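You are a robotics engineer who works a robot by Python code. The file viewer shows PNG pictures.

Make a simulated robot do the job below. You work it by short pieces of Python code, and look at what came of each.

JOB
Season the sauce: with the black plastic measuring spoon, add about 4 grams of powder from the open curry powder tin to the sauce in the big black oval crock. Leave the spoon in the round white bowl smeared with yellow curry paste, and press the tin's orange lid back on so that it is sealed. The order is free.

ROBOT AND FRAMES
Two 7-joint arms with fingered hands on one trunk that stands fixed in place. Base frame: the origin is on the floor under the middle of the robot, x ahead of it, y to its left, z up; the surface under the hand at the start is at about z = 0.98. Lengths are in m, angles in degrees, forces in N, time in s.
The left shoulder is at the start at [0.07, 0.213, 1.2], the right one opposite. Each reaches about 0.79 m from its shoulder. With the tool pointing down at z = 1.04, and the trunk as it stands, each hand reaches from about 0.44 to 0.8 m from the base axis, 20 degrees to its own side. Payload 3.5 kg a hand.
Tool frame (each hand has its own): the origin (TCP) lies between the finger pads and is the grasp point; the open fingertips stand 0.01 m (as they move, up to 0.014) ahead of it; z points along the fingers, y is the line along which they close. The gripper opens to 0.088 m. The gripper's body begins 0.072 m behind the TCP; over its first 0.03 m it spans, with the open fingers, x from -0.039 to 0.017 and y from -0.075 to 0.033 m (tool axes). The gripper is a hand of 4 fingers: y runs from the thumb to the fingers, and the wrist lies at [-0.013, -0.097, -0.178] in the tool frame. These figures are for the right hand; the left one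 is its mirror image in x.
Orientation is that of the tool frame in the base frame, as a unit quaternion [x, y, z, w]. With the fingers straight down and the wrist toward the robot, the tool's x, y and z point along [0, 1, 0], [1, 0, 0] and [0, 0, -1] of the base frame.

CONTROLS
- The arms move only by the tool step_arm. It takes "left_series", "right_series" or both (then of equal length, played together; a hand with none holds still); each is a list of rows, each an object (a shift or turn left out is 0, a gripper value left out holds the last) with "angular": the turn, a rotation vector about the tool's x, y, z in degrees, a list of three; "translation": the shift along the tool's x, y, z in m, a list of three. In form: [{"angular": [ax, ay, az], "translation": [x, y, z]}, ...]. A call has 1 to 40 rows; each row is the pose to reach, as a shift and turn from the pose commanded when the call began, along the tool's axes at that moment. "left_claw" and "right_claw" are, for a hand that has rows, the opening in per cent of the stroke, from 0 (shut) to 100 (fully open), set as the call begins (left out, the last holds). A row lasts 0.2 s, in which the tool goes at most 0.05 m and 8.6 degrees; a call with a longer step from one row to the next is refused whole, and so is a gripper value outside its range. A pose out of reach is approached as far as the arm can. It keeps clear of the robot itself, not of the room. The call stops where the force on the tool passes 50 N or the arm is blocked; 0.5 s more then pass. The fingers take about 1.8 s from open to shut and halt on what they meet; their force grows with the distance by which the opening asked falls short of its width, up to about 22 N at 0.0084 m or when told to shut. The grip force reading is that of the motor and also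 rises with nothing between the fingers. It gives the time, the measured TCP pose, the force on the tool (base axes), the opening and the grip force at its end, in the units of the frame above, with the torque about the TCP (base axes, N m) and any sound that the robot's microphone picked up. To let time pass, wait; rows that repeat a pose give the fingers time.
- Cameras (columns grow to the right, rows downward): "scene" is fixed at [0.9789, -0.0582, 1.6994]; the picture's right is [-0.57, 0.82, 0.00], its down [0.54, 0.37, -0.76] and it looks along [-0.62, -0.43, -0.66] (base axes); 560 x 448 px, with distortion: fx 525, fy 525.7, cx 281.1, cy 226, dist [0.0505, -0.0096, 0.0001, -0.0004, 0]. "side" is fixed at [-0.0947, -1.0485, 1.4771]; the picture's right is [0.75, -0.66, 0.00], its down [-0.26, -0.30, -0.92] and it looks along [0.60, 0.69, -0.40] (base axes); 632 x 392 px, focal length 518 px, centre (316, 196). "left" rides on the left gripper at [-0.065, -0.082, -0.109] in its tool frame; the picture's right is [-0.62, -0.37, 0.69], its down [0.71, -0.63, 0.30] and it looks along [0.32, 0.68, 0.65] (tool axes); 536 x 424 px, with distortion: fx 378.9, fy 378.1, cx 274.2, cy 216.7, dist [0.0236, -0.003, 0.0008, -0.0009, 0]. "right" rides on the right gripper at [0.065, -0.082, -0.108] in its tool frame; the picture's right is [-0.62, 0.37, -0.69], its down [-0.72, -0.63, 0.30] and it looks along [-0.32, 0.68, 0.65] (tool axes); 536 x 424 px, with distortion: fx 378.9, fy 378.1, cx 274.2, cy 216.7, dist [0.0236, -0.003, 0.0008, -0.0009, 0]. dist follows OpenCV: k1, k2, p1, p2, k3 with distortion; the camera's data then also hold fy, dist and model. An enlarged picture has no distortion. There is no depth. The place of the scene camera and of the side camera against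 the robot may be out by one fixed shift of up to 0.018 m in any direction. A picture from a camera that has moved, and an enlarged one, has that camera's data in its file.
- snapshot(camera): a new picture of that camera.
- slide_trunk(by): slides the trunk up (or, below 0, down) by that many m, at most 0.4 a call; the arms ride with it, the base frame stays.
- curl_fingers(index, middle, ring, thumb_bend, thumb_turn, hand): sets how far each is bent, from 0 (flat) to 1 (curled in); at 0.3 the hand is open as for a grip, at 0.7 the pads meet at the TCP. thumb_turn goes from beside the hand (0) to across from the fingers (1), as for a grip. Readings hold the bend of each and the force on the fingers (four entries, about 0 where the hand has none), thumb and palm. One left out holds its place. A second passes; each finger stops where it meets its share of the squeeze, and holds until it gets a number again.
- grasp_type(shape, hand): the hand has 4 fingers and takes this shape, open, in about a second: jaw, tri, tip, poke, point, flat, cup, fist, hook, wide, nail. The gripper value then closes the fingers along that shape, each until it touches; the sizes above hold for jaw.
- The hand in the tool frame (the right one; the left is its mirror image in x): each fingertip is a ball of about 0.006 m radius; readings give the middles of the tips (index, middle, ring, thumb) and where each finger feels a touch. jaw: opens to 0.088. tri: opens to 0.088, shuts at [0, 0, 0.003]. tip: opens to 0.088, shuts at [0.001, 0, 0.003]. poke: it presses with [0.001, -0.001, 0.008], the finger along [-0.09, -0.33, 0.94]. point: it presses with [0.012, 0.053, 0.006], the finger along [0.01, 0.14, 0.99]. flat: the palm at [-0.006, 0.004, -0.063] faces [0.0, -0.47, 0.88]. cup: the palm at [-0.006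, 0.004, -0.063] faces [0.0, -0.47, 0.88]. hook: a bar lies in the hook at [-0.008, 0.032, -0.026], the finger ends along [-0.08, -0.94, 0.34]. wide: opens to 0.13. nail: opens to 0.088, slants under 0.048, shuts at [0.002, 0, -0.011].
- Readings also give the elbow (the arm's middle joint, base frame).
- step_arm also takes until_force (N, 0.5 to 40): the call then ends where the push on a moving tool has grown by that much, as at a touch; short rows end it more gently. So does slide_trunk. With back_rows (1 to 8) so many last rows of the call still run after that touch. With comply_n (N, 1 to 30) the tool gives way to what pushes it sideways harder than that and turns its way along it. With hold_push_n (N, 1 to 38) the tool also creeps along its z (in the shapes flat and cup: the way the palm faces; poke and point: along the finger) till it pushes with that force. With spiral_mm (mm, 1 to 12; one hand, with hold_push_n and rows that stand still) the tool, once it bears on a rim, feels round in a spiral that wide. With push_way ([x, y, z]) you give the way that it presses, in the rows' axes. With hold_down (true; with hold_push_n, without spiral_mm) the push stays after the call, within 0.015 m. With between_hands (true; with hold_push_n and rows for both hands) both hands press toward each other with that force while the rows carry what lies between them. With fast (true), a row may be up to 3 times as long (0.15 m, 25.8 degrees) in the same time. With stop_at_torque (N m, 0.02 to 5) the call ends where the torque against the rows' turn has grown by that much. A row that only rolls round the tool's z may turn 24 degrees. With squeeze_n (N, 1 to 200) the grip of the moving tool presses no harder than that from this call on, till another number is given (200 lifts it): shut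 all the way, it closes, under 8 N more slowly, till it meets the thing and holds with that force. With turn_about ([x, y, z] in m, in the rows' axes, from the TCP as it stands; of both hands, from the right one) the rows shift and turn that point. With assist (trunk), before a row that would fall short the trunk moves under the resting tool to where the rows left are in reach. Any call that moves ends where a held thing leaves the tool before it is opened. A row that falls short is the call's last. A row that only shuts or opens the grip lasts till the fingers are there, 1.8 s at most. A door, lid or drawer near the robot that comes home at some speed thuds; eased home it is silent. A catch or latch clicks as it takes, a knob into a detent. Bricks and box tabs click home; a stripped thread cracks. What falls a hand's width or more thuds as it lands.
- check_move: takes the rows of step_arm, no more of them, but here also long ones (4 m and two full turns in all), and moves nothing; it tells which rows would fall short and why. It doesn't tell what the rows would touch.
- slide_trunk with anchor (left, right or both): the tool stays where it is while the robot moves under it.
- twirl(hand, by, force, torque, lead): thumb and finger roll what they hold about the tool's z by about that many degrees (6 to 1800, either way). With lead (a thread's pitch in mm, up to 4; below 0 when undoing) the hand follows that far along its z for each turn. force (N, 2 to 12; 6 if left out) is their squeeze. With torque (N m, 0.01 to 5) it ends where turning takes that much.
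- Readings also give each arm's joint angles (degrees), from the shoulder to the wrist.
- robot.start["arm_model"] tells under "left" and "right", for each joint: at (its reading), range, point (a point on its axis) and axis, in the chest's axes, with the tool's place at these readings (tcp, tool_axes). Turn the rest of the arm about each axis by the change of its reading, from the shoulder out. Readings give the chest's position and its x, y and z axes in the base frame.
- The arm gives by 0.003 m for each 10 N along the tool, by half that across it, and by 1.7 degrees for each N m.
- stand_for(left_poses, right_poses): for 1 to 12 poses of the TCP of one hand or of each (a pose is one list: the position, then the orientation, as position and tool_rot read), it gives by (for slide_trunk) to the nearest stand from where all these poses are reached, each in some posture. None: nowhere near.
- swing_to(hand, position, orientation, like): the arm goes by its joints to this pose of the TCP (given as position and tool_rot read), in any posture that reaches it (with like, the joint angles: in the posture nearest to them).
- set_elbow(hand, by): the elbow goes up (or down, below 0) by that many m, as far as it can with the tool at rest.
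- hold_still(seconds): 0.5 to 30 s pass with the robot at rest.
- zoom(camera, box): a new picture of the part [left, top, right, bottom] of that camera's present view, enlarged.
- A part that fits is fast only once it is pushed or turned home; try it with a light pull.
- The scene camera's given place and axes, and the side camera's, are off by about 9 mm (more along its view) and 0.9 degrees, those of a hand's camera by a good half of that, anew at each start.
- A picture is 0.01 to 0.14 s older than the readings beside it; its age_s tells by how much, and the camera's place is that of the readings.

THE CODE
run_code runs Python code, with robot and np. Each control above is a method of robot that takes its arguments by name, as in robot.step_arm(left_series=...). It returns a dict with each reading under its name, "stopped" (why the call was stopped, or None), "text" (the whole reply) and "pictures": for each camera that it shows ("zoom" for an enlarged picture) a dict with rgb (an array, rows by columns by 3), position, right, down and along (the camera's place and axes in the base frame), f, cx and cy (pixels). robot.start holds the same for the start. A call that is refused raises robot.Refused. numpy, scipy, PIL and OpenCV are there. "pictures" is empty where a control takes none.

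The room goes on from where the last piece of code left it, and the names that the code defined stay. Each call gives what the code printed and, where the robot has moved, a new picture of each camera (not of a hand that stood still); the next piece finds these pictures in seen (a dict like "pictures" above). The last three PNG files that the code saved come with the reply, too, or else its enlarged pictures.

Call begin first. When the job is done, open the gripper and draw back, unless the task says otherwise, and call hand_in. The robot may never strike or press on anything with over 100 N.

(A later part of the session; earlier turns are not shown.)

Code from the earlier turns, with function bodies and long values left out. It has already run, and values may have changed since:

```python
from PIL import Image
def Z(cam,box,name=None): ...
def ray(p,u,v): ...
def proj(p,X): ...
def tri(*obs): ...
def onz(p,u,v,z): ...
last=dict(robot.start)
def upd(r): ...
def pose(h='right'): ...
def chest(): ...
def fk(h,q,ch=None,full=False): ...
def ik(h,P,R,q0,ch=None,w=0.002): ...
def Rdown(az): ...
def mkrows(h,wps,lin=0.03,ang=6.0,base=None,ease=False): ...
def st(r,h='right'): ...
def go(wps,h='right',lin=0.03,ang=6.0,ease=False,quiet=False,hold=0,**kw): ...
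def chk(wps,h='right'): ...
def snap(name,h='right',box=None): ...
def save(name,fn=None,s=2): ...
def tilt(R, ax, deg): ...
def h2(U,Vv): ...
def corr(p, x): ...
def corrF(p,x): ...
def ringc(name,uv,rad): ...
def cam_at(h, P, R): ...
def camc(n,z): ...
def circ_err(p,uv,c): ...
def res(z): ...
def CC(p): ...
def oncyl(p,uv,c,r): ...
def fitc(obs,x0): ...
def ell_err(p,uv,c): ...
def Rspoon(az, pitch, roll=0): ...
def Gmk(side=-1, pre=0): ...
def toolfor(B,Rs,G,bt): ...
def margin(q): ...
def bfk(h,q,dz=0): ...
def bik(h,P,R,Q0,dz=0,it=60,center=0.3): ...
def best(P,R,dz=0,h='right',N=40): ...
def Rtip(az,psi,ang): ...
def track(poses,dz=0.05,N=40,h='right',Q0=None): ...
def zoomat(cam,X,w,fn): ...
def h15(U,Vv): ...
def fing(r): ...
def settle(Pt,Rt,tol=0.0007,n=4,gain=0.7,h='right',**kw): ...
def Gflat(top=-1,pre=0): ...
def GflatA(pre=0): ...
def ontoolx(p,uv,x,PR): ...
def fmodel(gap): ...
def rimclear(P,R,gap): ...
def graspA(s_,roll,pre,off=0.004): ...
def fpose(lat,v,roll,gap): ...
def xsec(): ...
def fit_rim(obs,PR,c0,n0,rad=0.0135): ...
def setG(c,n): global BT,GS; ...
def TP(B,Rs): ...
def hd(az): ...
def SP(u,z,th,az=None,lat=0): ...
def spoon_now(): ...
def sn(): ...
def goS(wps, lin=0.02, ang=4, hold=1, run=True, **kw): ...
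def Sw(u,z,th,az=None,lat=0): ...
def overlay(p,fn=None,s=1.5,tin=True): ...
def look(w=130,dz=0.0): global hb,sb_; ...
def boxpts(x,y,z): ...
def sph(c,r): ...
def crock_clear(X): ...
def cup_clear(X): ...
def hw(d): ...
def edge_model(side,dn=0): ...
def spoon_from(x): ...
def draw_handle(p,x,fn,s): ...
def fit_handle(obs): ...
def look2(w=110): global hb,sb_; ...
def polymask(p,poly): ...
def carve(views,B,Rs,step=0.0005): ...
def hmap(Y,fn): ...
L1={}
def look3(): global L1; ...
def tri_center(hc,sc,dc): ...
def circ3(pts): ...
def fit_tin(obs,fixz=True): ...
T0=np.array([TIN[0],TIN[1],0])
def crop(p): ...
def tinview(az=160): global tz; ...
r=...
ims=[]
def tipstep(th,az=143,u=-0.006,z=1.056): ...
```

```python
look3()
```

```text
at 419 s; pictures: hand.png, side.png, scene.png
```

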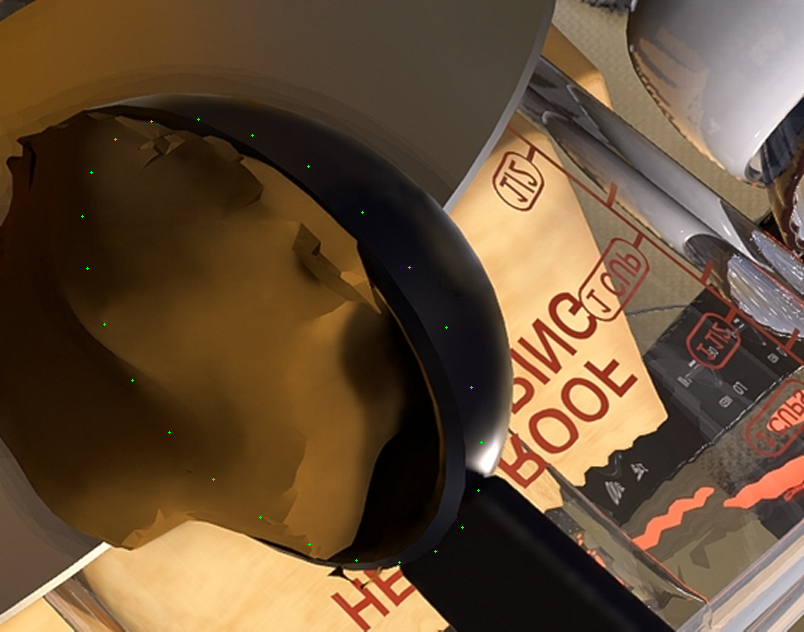

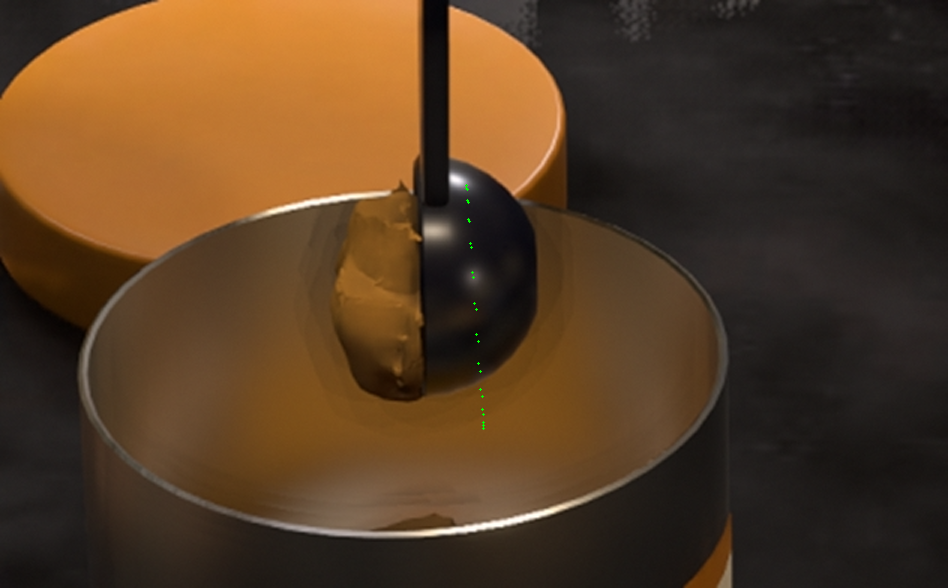

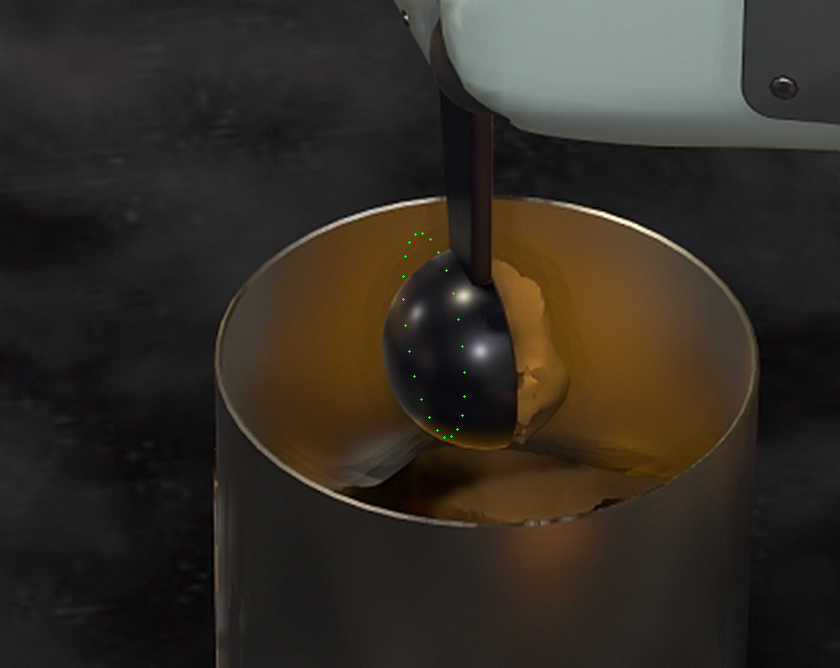

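```python
tipstep(95); tipstep(98)
```

```text
bowl [ 0.3153 -0.5202  1.0566] az,pitch,roll [ -35.2   85.  -178.3] tilt 95.0
  bowl [ 0.315  -0.5232  1.0565] az,pitch,roll [ -36.2   82.1 -179.2] tilt 97.9
at 421 s; pictures: scene, right, side, seq.png, hand.png
```

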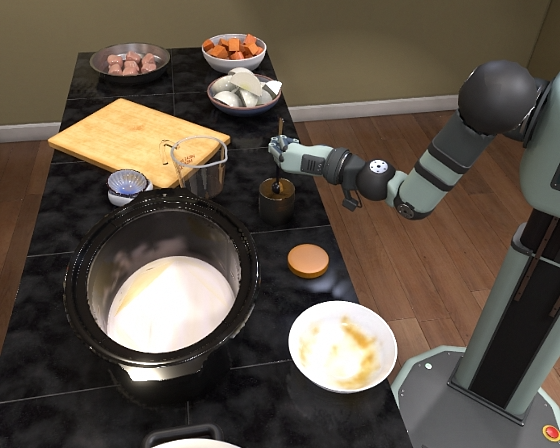

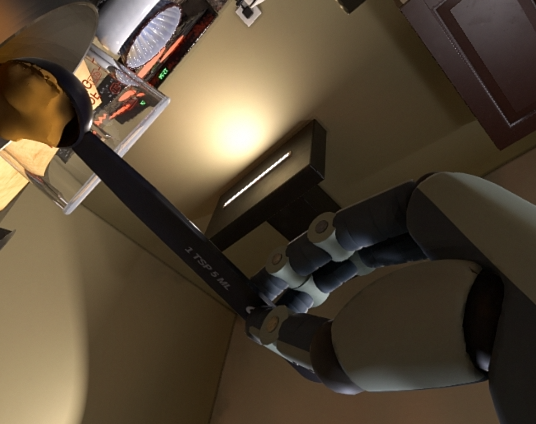

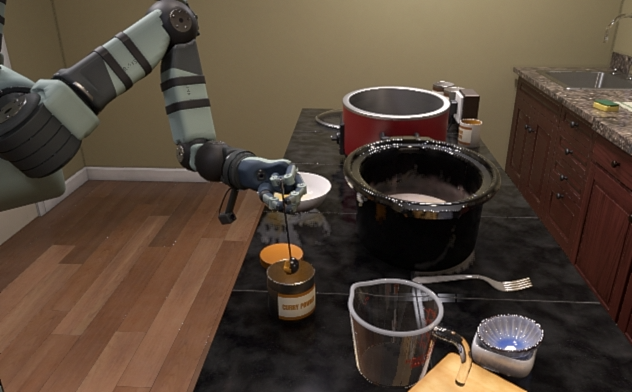

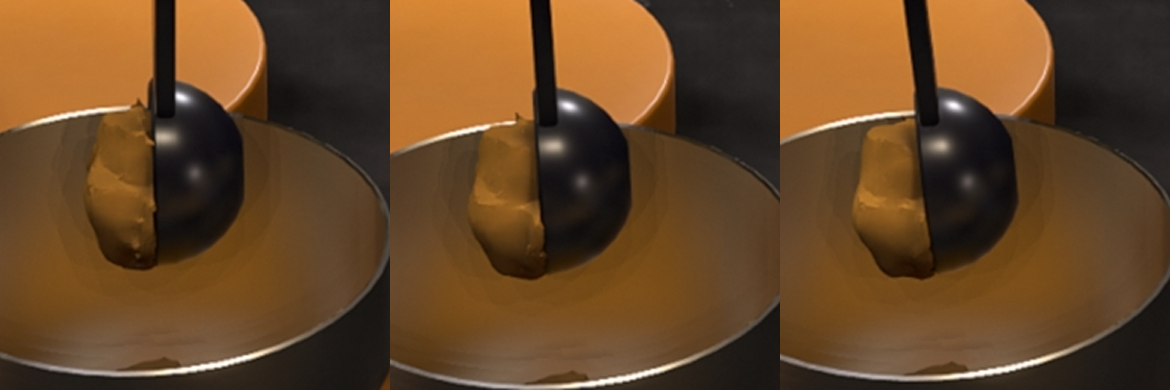

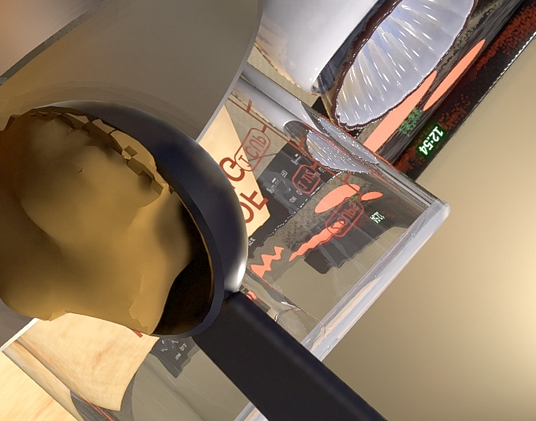

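```python
tipstep(101)
```

```text
bowl [ 0.3151 -0.5203  1.0549] az,pitch,roll [-38.8  79.  178.1] tilt 101.0
at 422 s; pictures: scene, right, side, seq.png, hand.png
```

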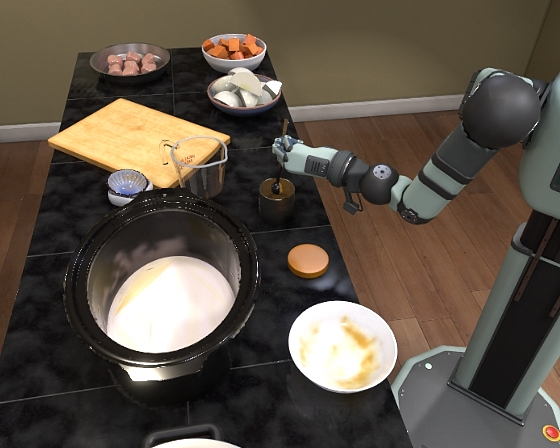

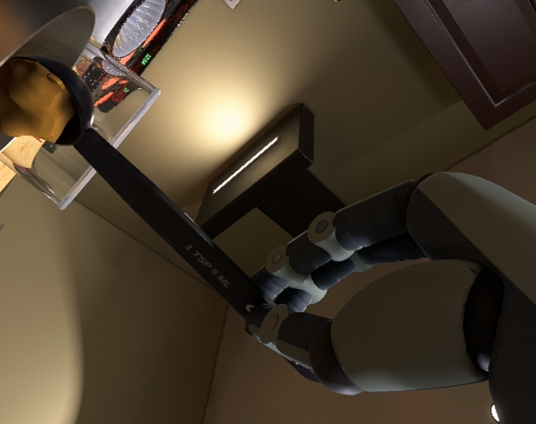

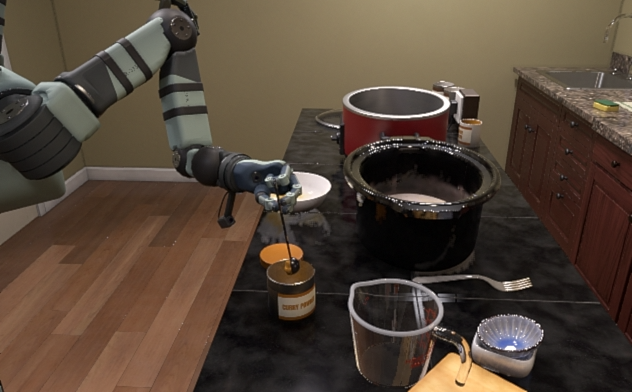

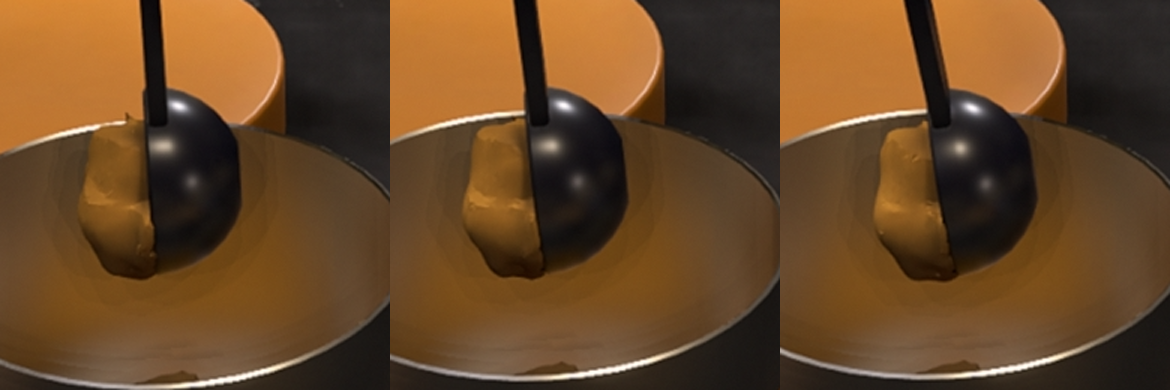

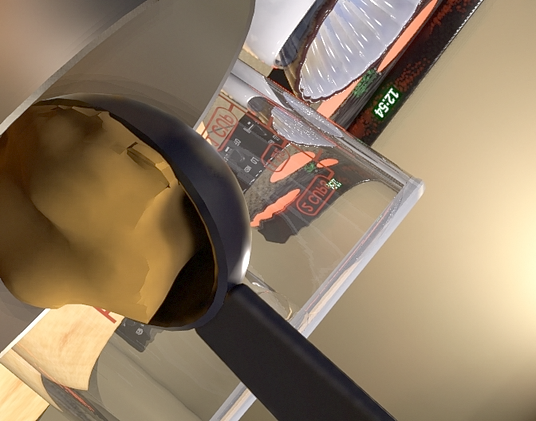

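```python
print(chk([TP(*Sw(-0.006,1.058,104,140))]))
tipstep(104,az=140,z=1.058)
```

```text
every row is in reach
right fingertips at the last pose, as now bent (base frame): [[0.302, -0.512, 1.151], [0.299, -0.511, 1.166], [0.322, -0.457, 1.18], [0.293, -0.505, 1.155]]
{'stopped': None, 'text': 'every row is in reach\nright fingertips at the last pose, as now bent (base frame): [[0.302, -0.512, 1.151], [0.299, -0.511, 1.166], [0.322, -0.457, 1.18], [0.293, -0.505, 1.155]]', 'every row is in reach': '', 'right fingertips at the last pose, as now bent (base frame)': [[0.302, -0.512, 1.151], [0.299, -0.511, 1.166], [0.322, -0.457, 1.18], [0.293, -0.505, 1.155]], 'pictures': {}}
  bowl [ 0.3154 -0.5236  1.0583] az,pitch,roll [ -39.3   75.7 -179.1] tilt 104.3
at 423 s; pictures: scene, right, side, seq.png, hand.png
```

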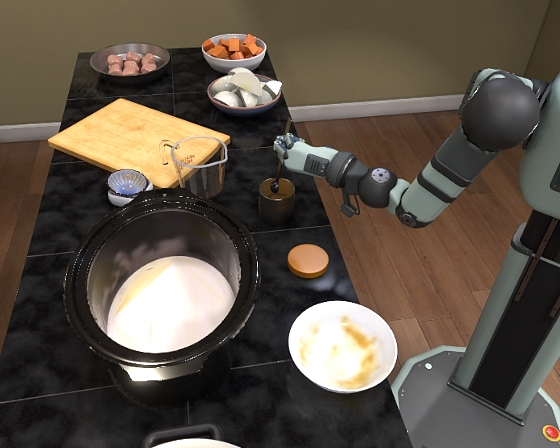

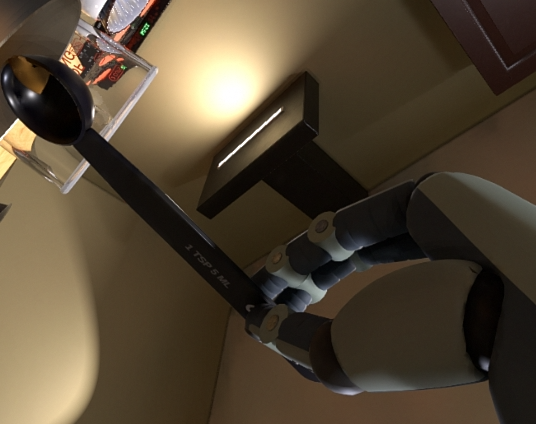

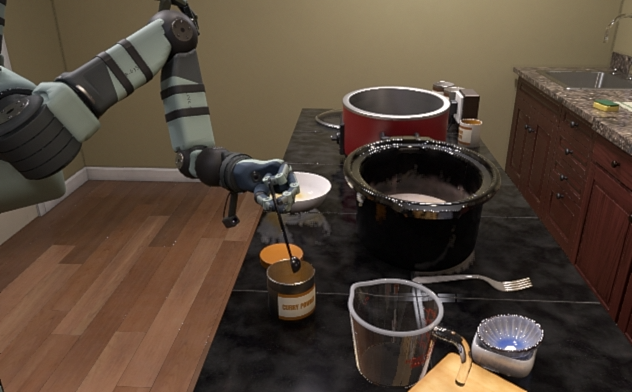

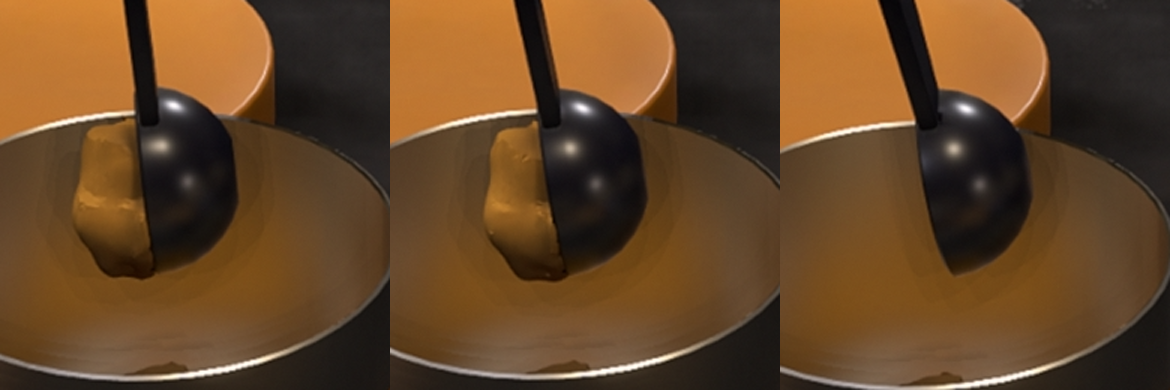

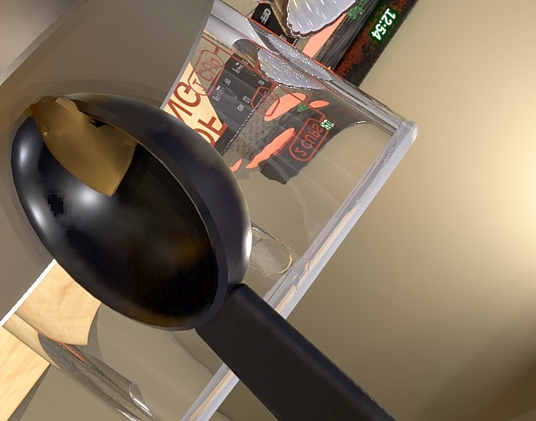

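```python
import linecache
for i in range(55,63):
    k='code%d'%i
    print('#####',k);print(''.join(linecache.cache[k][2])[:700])
r=goS([Sw(-0.003,1.06,85,143),Sw(0.0,1.065,50,160),Sw(0.002,1.085,20,172),(T0+[-0.012,-0.003,1.125],Rspoon(175,3,-22))],lin=0.012,ang=4.5,hold=2);fing(r)
tinview()
sc_=zoomat('scene',T0+[0,0,1.03],60,'tin_s.png')
hb=snap('h_',box=[0,20,200,180]);overlay(hb,'hand.png',tin=False)
```

```text
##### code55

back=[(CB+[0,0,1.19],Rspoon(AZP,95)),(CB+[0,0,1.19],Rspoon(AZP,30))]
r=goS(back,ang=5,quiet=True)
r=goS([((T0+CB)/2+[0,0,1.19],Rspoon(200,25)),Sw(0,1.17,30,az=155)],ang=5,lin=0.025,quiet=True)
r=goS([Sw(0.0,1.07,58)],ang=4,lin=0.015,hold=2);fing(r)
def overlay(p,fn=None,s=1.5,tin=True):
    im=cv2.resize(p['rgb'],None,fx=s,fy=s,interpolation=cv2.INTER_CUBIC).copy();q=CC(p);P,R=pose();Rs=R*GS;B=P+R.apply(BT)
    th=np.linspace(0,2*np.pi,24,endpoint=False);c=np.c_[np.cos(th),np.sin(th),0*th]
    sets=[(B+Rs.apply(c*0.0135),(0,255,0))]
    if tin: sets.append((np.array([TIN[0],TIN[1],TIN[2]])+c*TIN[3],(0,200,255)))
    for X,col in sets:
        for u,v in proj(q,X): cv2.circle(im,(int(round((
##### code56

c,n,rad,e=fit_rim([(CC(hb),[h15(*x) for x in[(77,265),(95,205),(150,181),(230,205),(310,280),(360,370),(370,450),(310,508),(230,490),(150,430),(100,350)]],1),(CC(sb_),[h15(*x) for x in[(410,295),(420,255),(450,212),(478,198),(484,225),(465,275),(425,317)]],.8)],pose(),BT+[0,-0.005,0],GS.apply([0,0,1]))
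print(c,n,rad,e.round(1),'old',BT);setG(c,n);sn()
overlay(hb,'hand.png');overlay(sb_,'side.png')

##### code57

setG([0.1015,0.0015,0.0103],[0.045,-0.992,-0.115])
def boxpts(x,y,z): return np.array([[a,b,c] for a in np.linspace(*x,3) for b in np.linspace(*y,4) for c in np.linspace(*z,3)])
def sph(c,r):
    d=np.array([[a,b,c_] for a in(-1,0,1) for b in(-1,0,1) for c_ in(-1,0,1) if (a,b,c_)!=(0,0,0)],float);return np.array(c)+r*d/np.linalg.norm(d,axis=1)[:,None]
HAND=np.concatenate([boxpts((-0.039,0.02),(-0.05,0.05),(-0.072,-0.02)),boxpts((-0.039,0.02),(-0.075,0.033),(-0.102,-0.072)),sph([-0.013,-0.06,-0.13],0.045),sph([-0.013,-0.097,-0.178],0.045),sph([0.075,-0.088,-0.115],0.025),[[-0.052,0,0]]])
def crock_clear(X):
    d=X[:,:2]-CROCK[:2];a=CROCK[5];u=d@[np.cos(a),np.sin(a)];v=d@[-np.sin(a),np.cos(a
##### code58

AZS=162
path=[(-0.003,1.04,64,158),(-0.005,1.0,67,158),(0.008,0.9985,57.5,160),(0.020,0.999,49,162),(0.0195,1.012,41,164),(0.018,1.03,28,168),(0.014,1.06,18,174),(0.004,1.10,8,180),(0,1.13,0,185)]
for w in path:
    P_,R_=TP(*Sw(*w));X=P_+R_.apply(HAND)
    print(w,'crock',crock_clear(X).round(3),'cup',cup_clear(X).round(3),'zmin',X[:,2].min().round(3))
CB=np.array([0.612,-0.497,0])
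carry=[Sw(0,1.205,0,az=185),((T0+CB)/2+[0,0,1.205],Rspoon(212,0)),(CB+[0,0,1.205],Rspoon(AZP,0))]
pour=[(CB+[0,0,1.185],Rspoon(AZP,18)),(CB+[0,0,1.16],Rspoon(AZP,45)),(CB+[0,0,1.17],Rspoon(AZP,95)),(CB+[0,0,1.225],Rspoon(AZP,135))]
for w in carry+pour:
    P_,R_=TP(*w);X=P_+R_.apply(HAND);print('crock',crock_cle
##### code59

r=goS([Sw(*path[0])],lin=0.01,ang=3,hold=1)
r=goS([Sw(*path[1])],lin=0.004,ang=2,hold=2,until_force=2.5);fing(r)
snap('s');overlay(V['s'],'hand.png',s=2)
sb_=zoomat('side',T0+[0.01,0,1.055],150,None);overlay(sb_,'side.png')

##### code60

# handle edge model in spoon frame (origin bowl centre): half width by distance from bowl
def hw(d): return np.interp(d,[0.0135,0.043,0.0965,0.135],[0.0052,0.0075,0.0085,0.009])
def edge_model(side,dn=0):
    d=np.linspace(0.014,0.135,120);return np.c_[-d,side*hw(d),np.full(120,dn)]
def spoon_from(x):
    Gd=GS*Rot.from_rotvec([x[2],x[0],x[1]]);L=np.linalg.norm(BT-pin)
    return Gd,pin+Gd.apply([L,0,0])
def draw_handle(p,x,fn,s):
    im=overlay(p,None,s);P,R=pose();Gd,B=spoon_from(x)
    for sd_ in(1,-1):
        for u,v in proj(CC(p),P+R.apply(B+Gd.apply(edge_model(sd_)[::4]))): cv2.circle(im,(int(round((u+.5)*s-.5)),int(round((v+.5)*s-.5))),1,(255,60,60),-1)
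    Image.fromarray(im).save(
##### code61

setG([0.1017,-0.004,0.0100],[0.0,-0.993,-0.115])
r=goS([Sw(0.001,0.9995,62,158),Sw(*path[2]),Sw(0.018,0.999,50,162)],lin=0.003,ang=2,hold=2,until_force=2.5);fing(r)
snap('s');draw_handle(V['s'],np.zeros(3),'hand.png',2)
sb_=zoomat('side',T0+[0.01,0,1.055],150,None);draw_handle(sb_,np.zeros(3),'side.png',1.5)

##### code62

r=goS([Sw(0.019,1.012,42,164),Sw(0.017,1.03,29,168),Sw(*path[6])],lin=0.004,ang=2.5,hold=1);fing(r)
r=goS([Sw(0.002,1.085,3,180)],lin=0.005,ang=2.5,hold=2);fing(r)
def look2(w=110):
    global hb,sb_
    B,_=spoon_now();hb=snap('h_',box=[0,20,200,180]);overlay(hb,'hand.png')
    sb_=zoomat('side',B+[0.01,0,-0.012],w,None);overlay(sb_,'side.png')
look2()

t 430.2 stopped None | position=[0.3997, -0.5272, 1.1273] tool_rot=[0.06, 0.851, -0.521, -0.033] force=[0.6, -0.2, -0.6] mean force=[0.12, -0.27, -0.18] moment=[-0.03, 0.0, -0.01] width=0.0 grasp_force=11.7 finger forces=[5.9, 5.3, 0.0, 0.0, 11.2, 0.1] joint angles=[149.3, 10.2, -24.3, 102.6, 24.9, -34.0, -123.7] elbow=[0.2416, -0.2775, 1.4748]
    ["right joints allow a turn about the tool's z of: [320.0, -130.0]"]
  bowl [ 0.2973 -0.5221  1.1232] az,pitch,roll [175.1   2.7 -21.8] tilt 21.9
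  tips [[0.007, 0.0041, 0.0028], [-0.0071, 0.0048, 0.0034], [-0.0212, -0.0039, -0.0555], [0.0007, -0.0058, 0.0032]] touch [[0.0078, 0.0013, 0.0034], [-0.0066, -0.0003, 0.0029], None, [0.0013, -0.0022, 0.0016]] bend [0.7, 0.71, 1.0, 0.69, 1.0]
at 430 s; pictures: scene, right, side, tin_z.png, tin_s.png, hand.png
```

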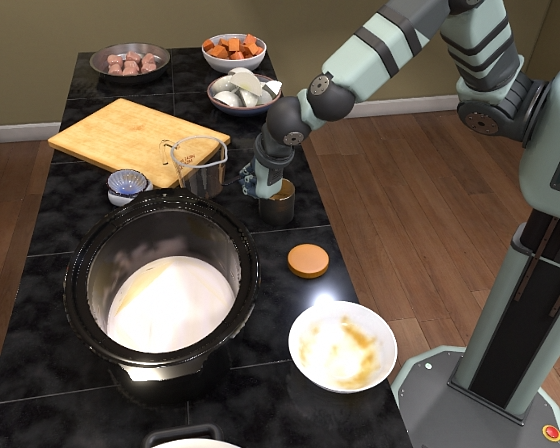

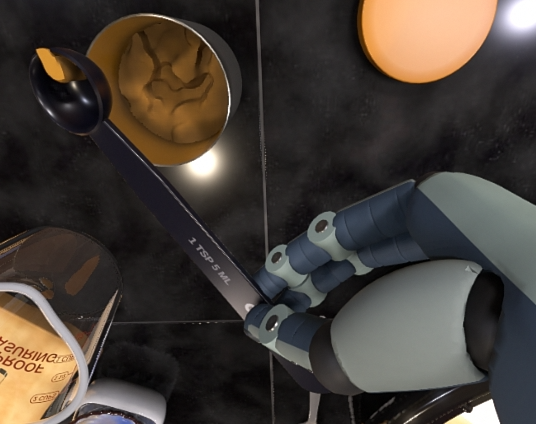

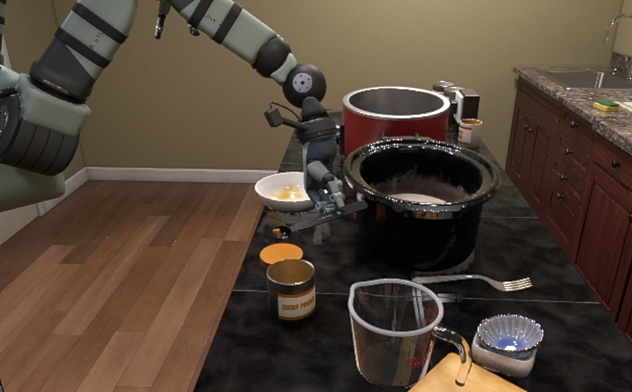

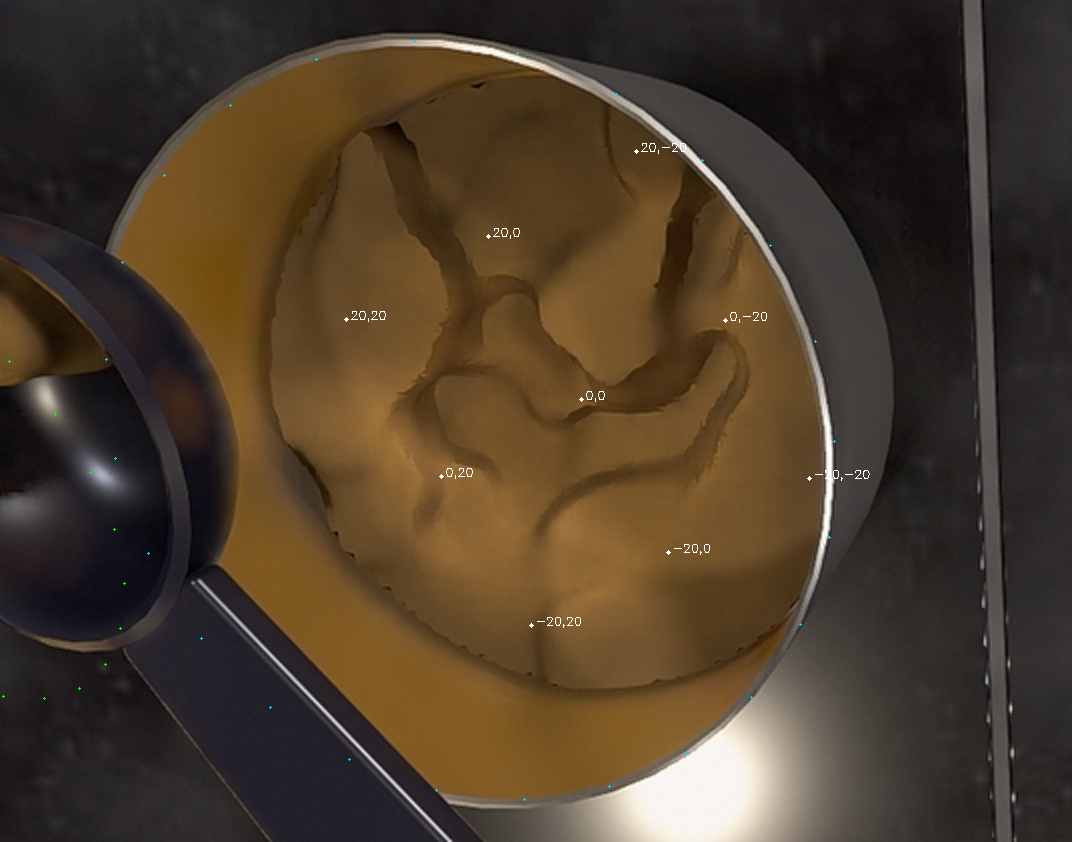

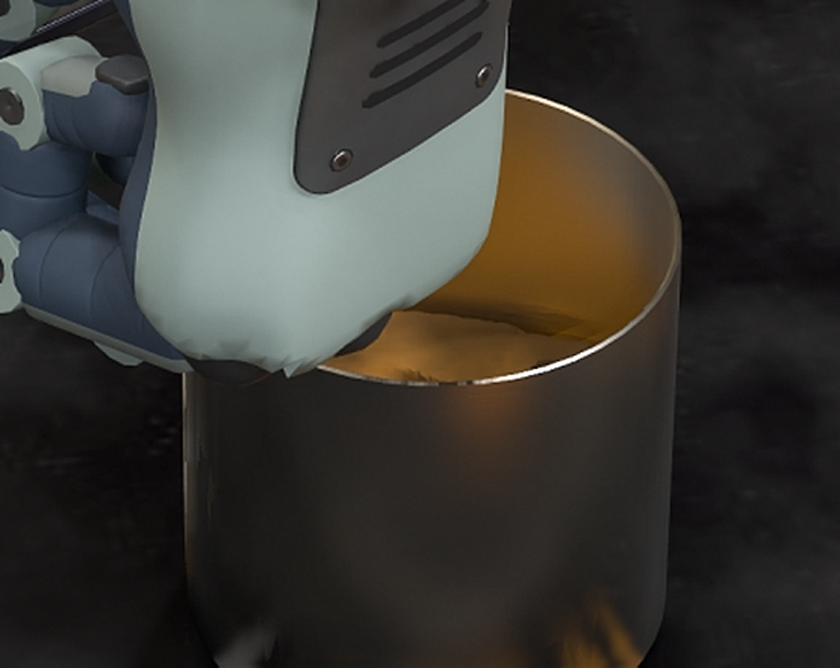

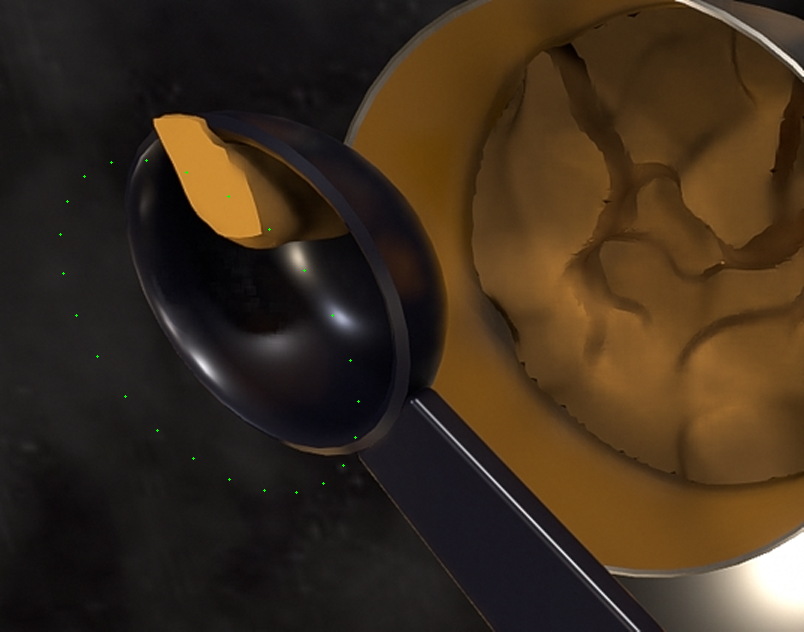

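```python
setG([0.1022,-0.001,0.0095],[0.02,-0.994,-0.09])
path4=[(0.0,1.04,61,158,0.002),(-0.001,1.001,64,158,0.002),(0.008,1.0,58,160,0.002),(0.0165,1.0,51,161,0.002),(0.017,1.013,42.5,164,0.001),(0.016,1.03,30,168,0),(0.013,1.06,18,174,0),(0.002,1.082,-3,180,0)]
r=goS([(T0+[-0.003,0,1.095],Rspoon(166,30,-5)),Sw(0.002,1.07,52,158),Sw(*path4[0])],ang=4,lin=0.012,hold=1,quiet=True)
r=goS([Sw(*w) for w in path4[1:4]],lin=0.004,ang=2.5,hold=1,until_force=2.5);fing(r)
r=goS([Sw(*w) for w in path4[4:]],lin=0.005,ang=3,hold=2);fing(r)
look3()
```

```text
bowl [ 0.3086 -0.5186  1.0417] az,pitch,roll [157.3  60.9  -0.8] tilt 60.9
t 438.4 stopped None | position=[0.3568, -0.5353, 1.0789] tool_rot=[-0.411, -0.618, 0.642, -0.191] force=[0.2, 0.5, -0.3] moment=[0.05, -0.01, 0.03] width=0.0001 grasp_force=11.7 finger forces=[5.7, 5.8, 0.0, 0.0, 11.5, 0.0] joint angles=[132.8, 3.1, -18.0, 126.2, 45.7, 20.4, -50.5] elbow=[0.307, -0.238, 1.4205]
    ["right joints allow a turn about the tool's z of: [250.0, -200.0]"]
  bowl [ 0.2931 -0.5173  1.0005] az,pitch,roll [161.5  51.    0.4] tilt 51.0
  tips [[0.008, 0.0039, 0.003], [-0.0071, 0.0048, 0.0034], [-0.0212, -0.0039, -0.0555], [-0.0001, -0.0062, 0.0017]] touch [[0.0077, 0.0008, 0.004], [-0.0074, 0.0002, 0.0023], None, [0.0001, -0.0019, 0.0022]] bend [0.7, 0.71, 1.0, 0.69, 1.0]
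t 443.7 stopped None | position=[0.4118, -0.5135, 1.0759] tool_rot=[0.001, 0.738, -0.673, -0.048] force=[0.6, 0.4, -0.9] mean force=[-0.11, 0.3, -0.07] moment=[-0.02, 0.01, -0.03] width=0.0002 grasp_force=12.4 finger forces=[5.6, 5.5, 0.0, 0.0, 11.0, 0.0] joint angles=[129.9, -1.0, -18.8, 105.7, 34.9, -18.4, -112.6] elbow=[0.3129, -0.2175, 1.4065]
    ["right joints allow a turn about the tool's z of: [300.0, -100.0]"]
  bowl [ 0.3094 -0.5163  1.0831] az,pitch,roll [179.8  -2.9  -0.1] tilt 2.9
  tips [[0.008, 0.0039, 0.003], [-0.0068, 0.0034, 0.0025], [-0.0212, -0.0039, -0.0555], [0.0016, -0.0059, 0.0019]] touch [[0.0081, 0.0012, 0.0031], [-0.0084, -0.0003, 0.0018], None, [0.0009, -0.0024, 0.0017]] bend [0.7, 0.71, 1.0, 0.69, 1.0]
at 444 s; pictures: scene, right, side, hand.png, side.png, scene.png
```

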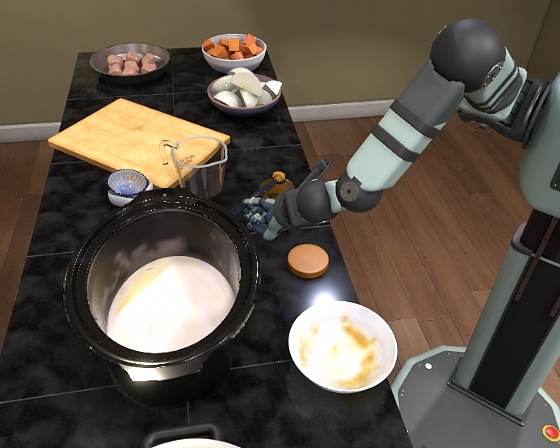

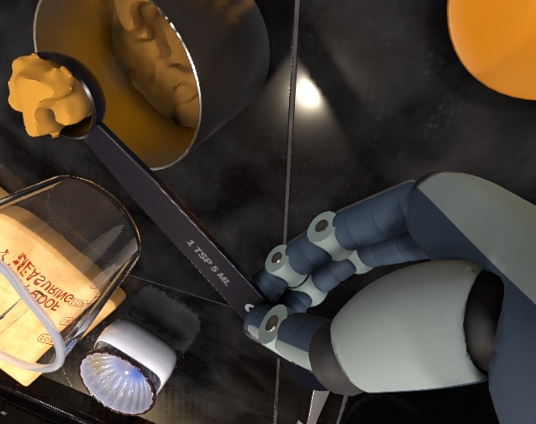

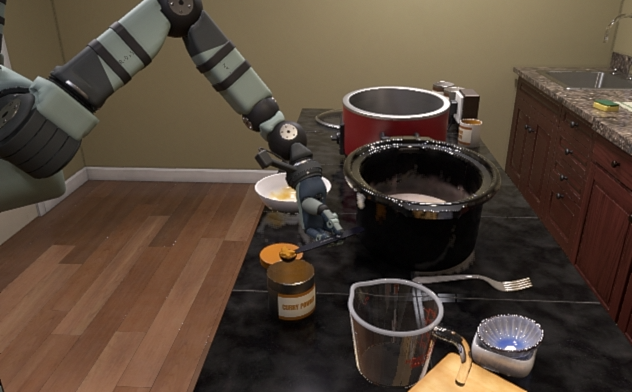

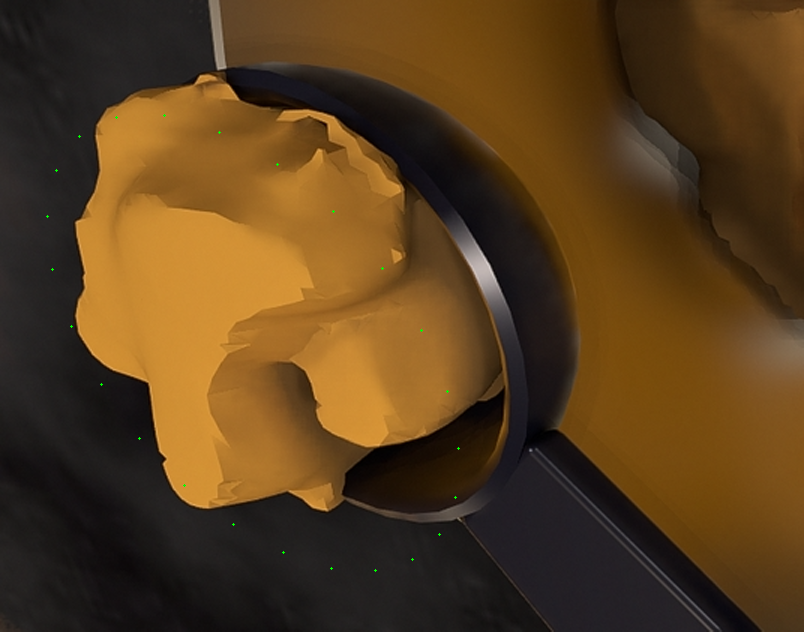

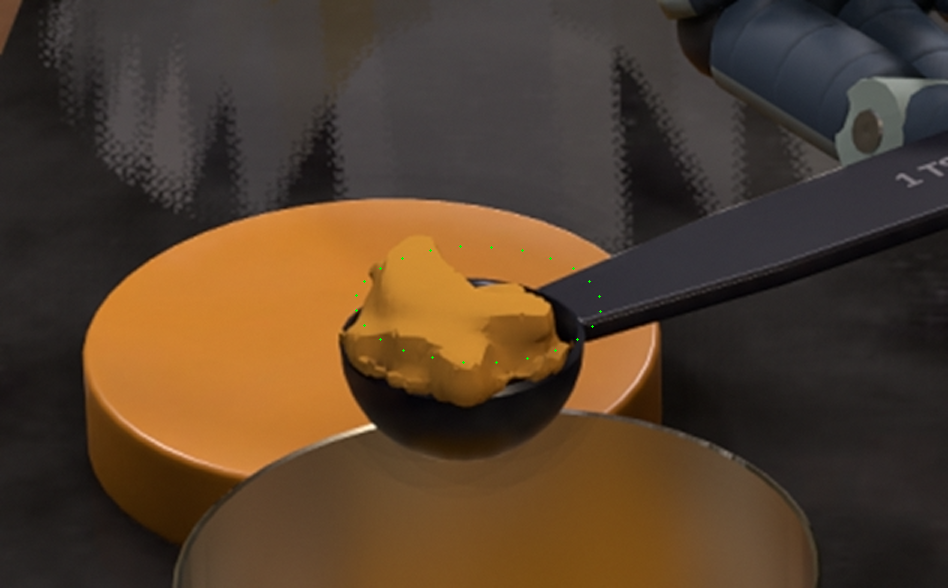

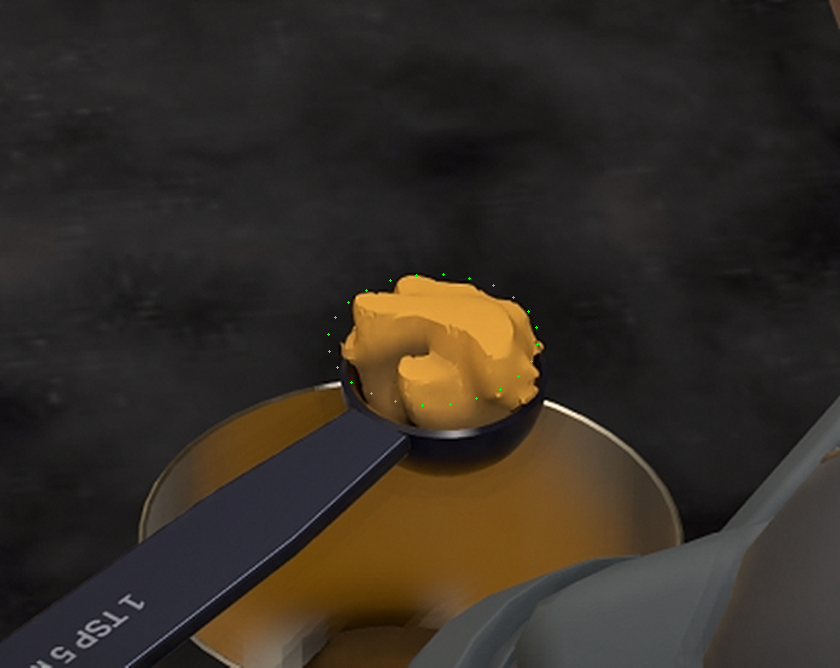

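```python
c,n,rad,e=fit_rim([(CC(L1['h']),[h15(*x) for x in[(230,67),(320,100),(420,178),(495,270),(522,360),(527,430),(500,495),(450,521),(400,517)]],1),(CC(L1['d']),[h15(*x) for x in[(340,332),(583,337),(570,370),(520,394),(480,279),(530,286)]],.7),(CC(L1['s']),[h15(*x) for x in[(342,370),(360,410),(410,434),(450,437),(500,428),(545,385)]],.7)],pose(),BT+[0,0.005,0],GS.apply([0,0,1]))
print(c,n,rad,e.round(1),'old',BT);setG(c,n);sn()
for k,fn in(('h','hand.png'),('d','side.png'),('s','scene.png')): overlay(L1[k],fn,tin=False)
mh=polymask(L1['h'],[(77,222),(100,135),(105,110),(150,92),(205,73),(240,100),(330,110),(400,170),(420,195),(470,270),(498,345),(500,395),(440,435),(375,450),(345,480),(338,508),(290,495),(205,508),(165,465),(148,382),(100,365),(77,320)])
md=polymask(L1['d'],[(340,335),(362,310),(372,268),(410,238),(432,236),(445,265),(475,286),(525,283),(552,302),(556,335),(570,350),(555,378),(505,385),(470,405),(430,398),(360,378)])
ms=polymask(L1['s'],[(340,348),(355,325),(356,295),(395,292),(400,277),(470,284),(520,303),(542,345),(538,400),(490,425),(420,430),(365,405),(355,365)])
B,_=spoon_now();Y=carve([(L1['h'],mh,np.array([0,0])),(L1['d'],md,np.array([0,0])),(L1['s'],ms,np.array([0,0]))],B,pose()[1]*GS)
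```

```text
[0.1022 0.004  0.008 ] [ 0.0146 -0.9974 -0.0712] 0.013514910590167146 [-0.   0.2  0.1 -0.5 -0.  -0.  -0.1 -0.2 -0.  -0.3  0.4 -0.  -0.2  0.1 -0.1  0.1  0.3  0.2  0.2  0.   0.3  0. ] old [ 0.1022 -0.001   0.0095]
  bowl [ 0.3092 -0.5143  1.0783] az,pitch,roll [178.7  -0.2  -1.2] tilt 1.2
hull mL 7.0 below rim 3.81 above 3.19 max h 0.0128 bowl cap 3.99
at 444 s; pictures: hand.png, side.png, scene.png
```

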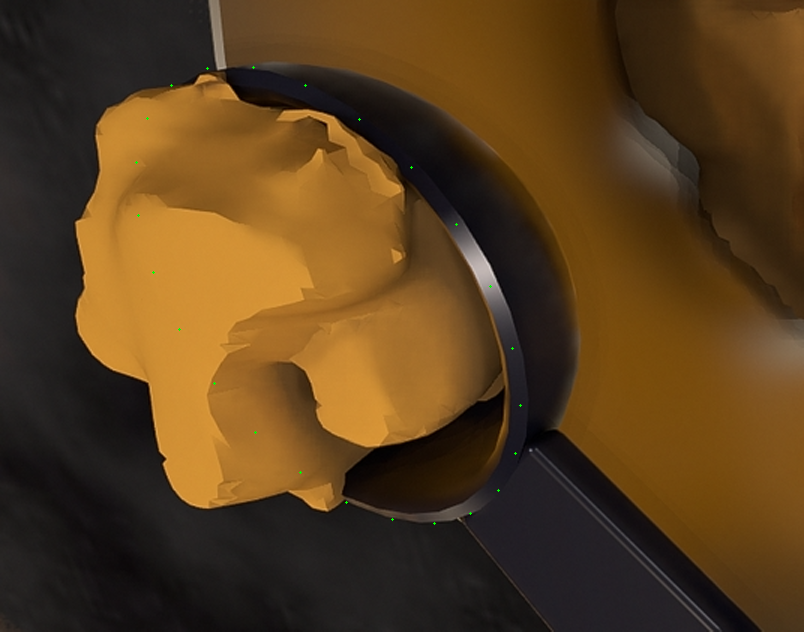

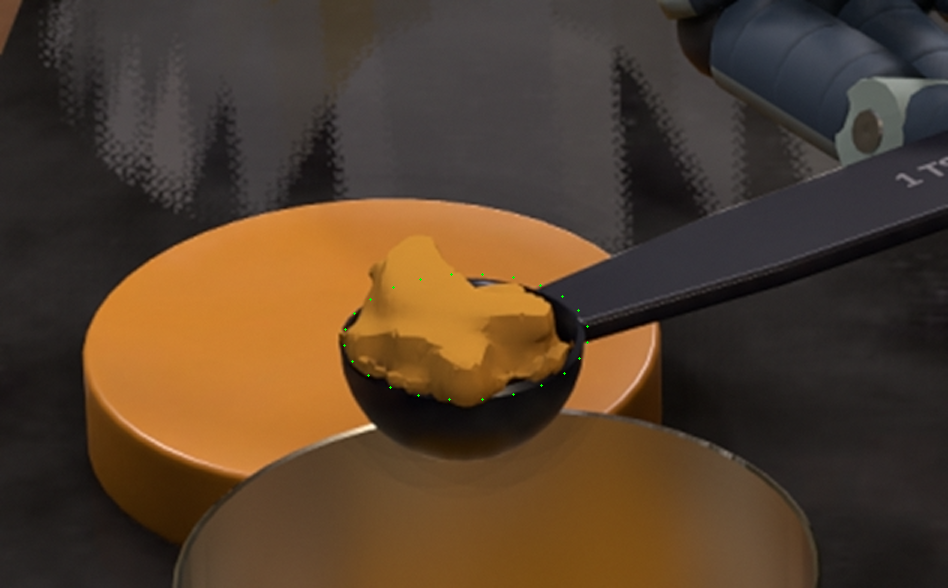

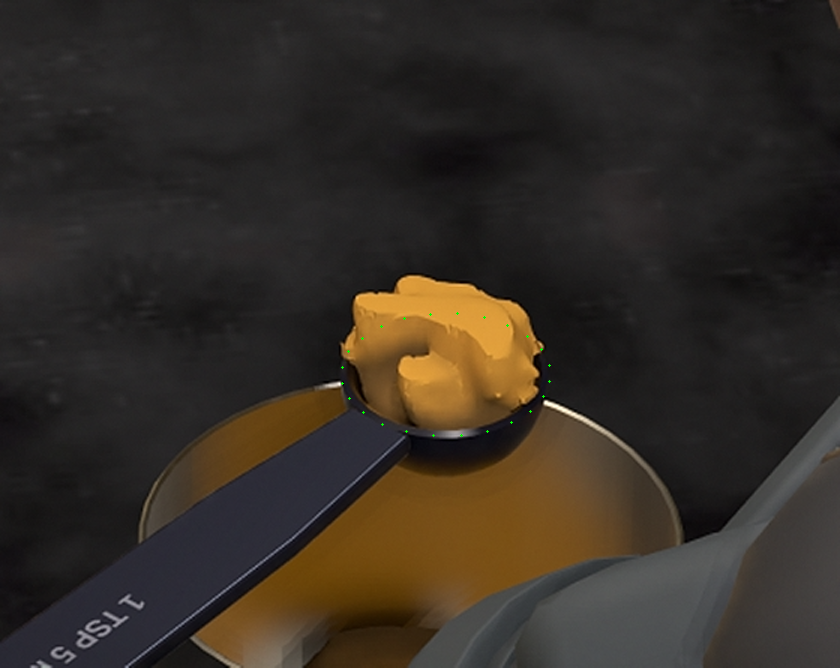

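```python
setG([0.1022,-0.001,0.009],[0.0,-0.996,-0.08])
ims=[]
r=goS([Sw(0.0,1.07,20,170),Sw(-0.003,1.056,50,155)],lin=0.006,ang=4,hold=0,quiet=True)
tipstep(68,z=1.054);tipstep(78,z=1.054);tipstep(86,z=1.054)
```

```text
bowl [ 0.314  -0.5193  1.0538] az,pitch,roll [154.9  50.2  -0.3] tilt 50.2
  bowl [ 0.3134 -0.5224  1.0531] az,pitch,roll [143.7  68.    0.7] tilt 68.0
  bowl [ 0.3155 -0.523   1.0536] az,pitch,roll [142.4  77.8  -0.8] tilt 77.8
  bowl [ 0.3155 -0.5211  1.0562] az,pitch,roll [145.6  86.2   3. ] tilt 86.2
at 454 s; pictures: scene, right, side, seq.png, hand.png
```

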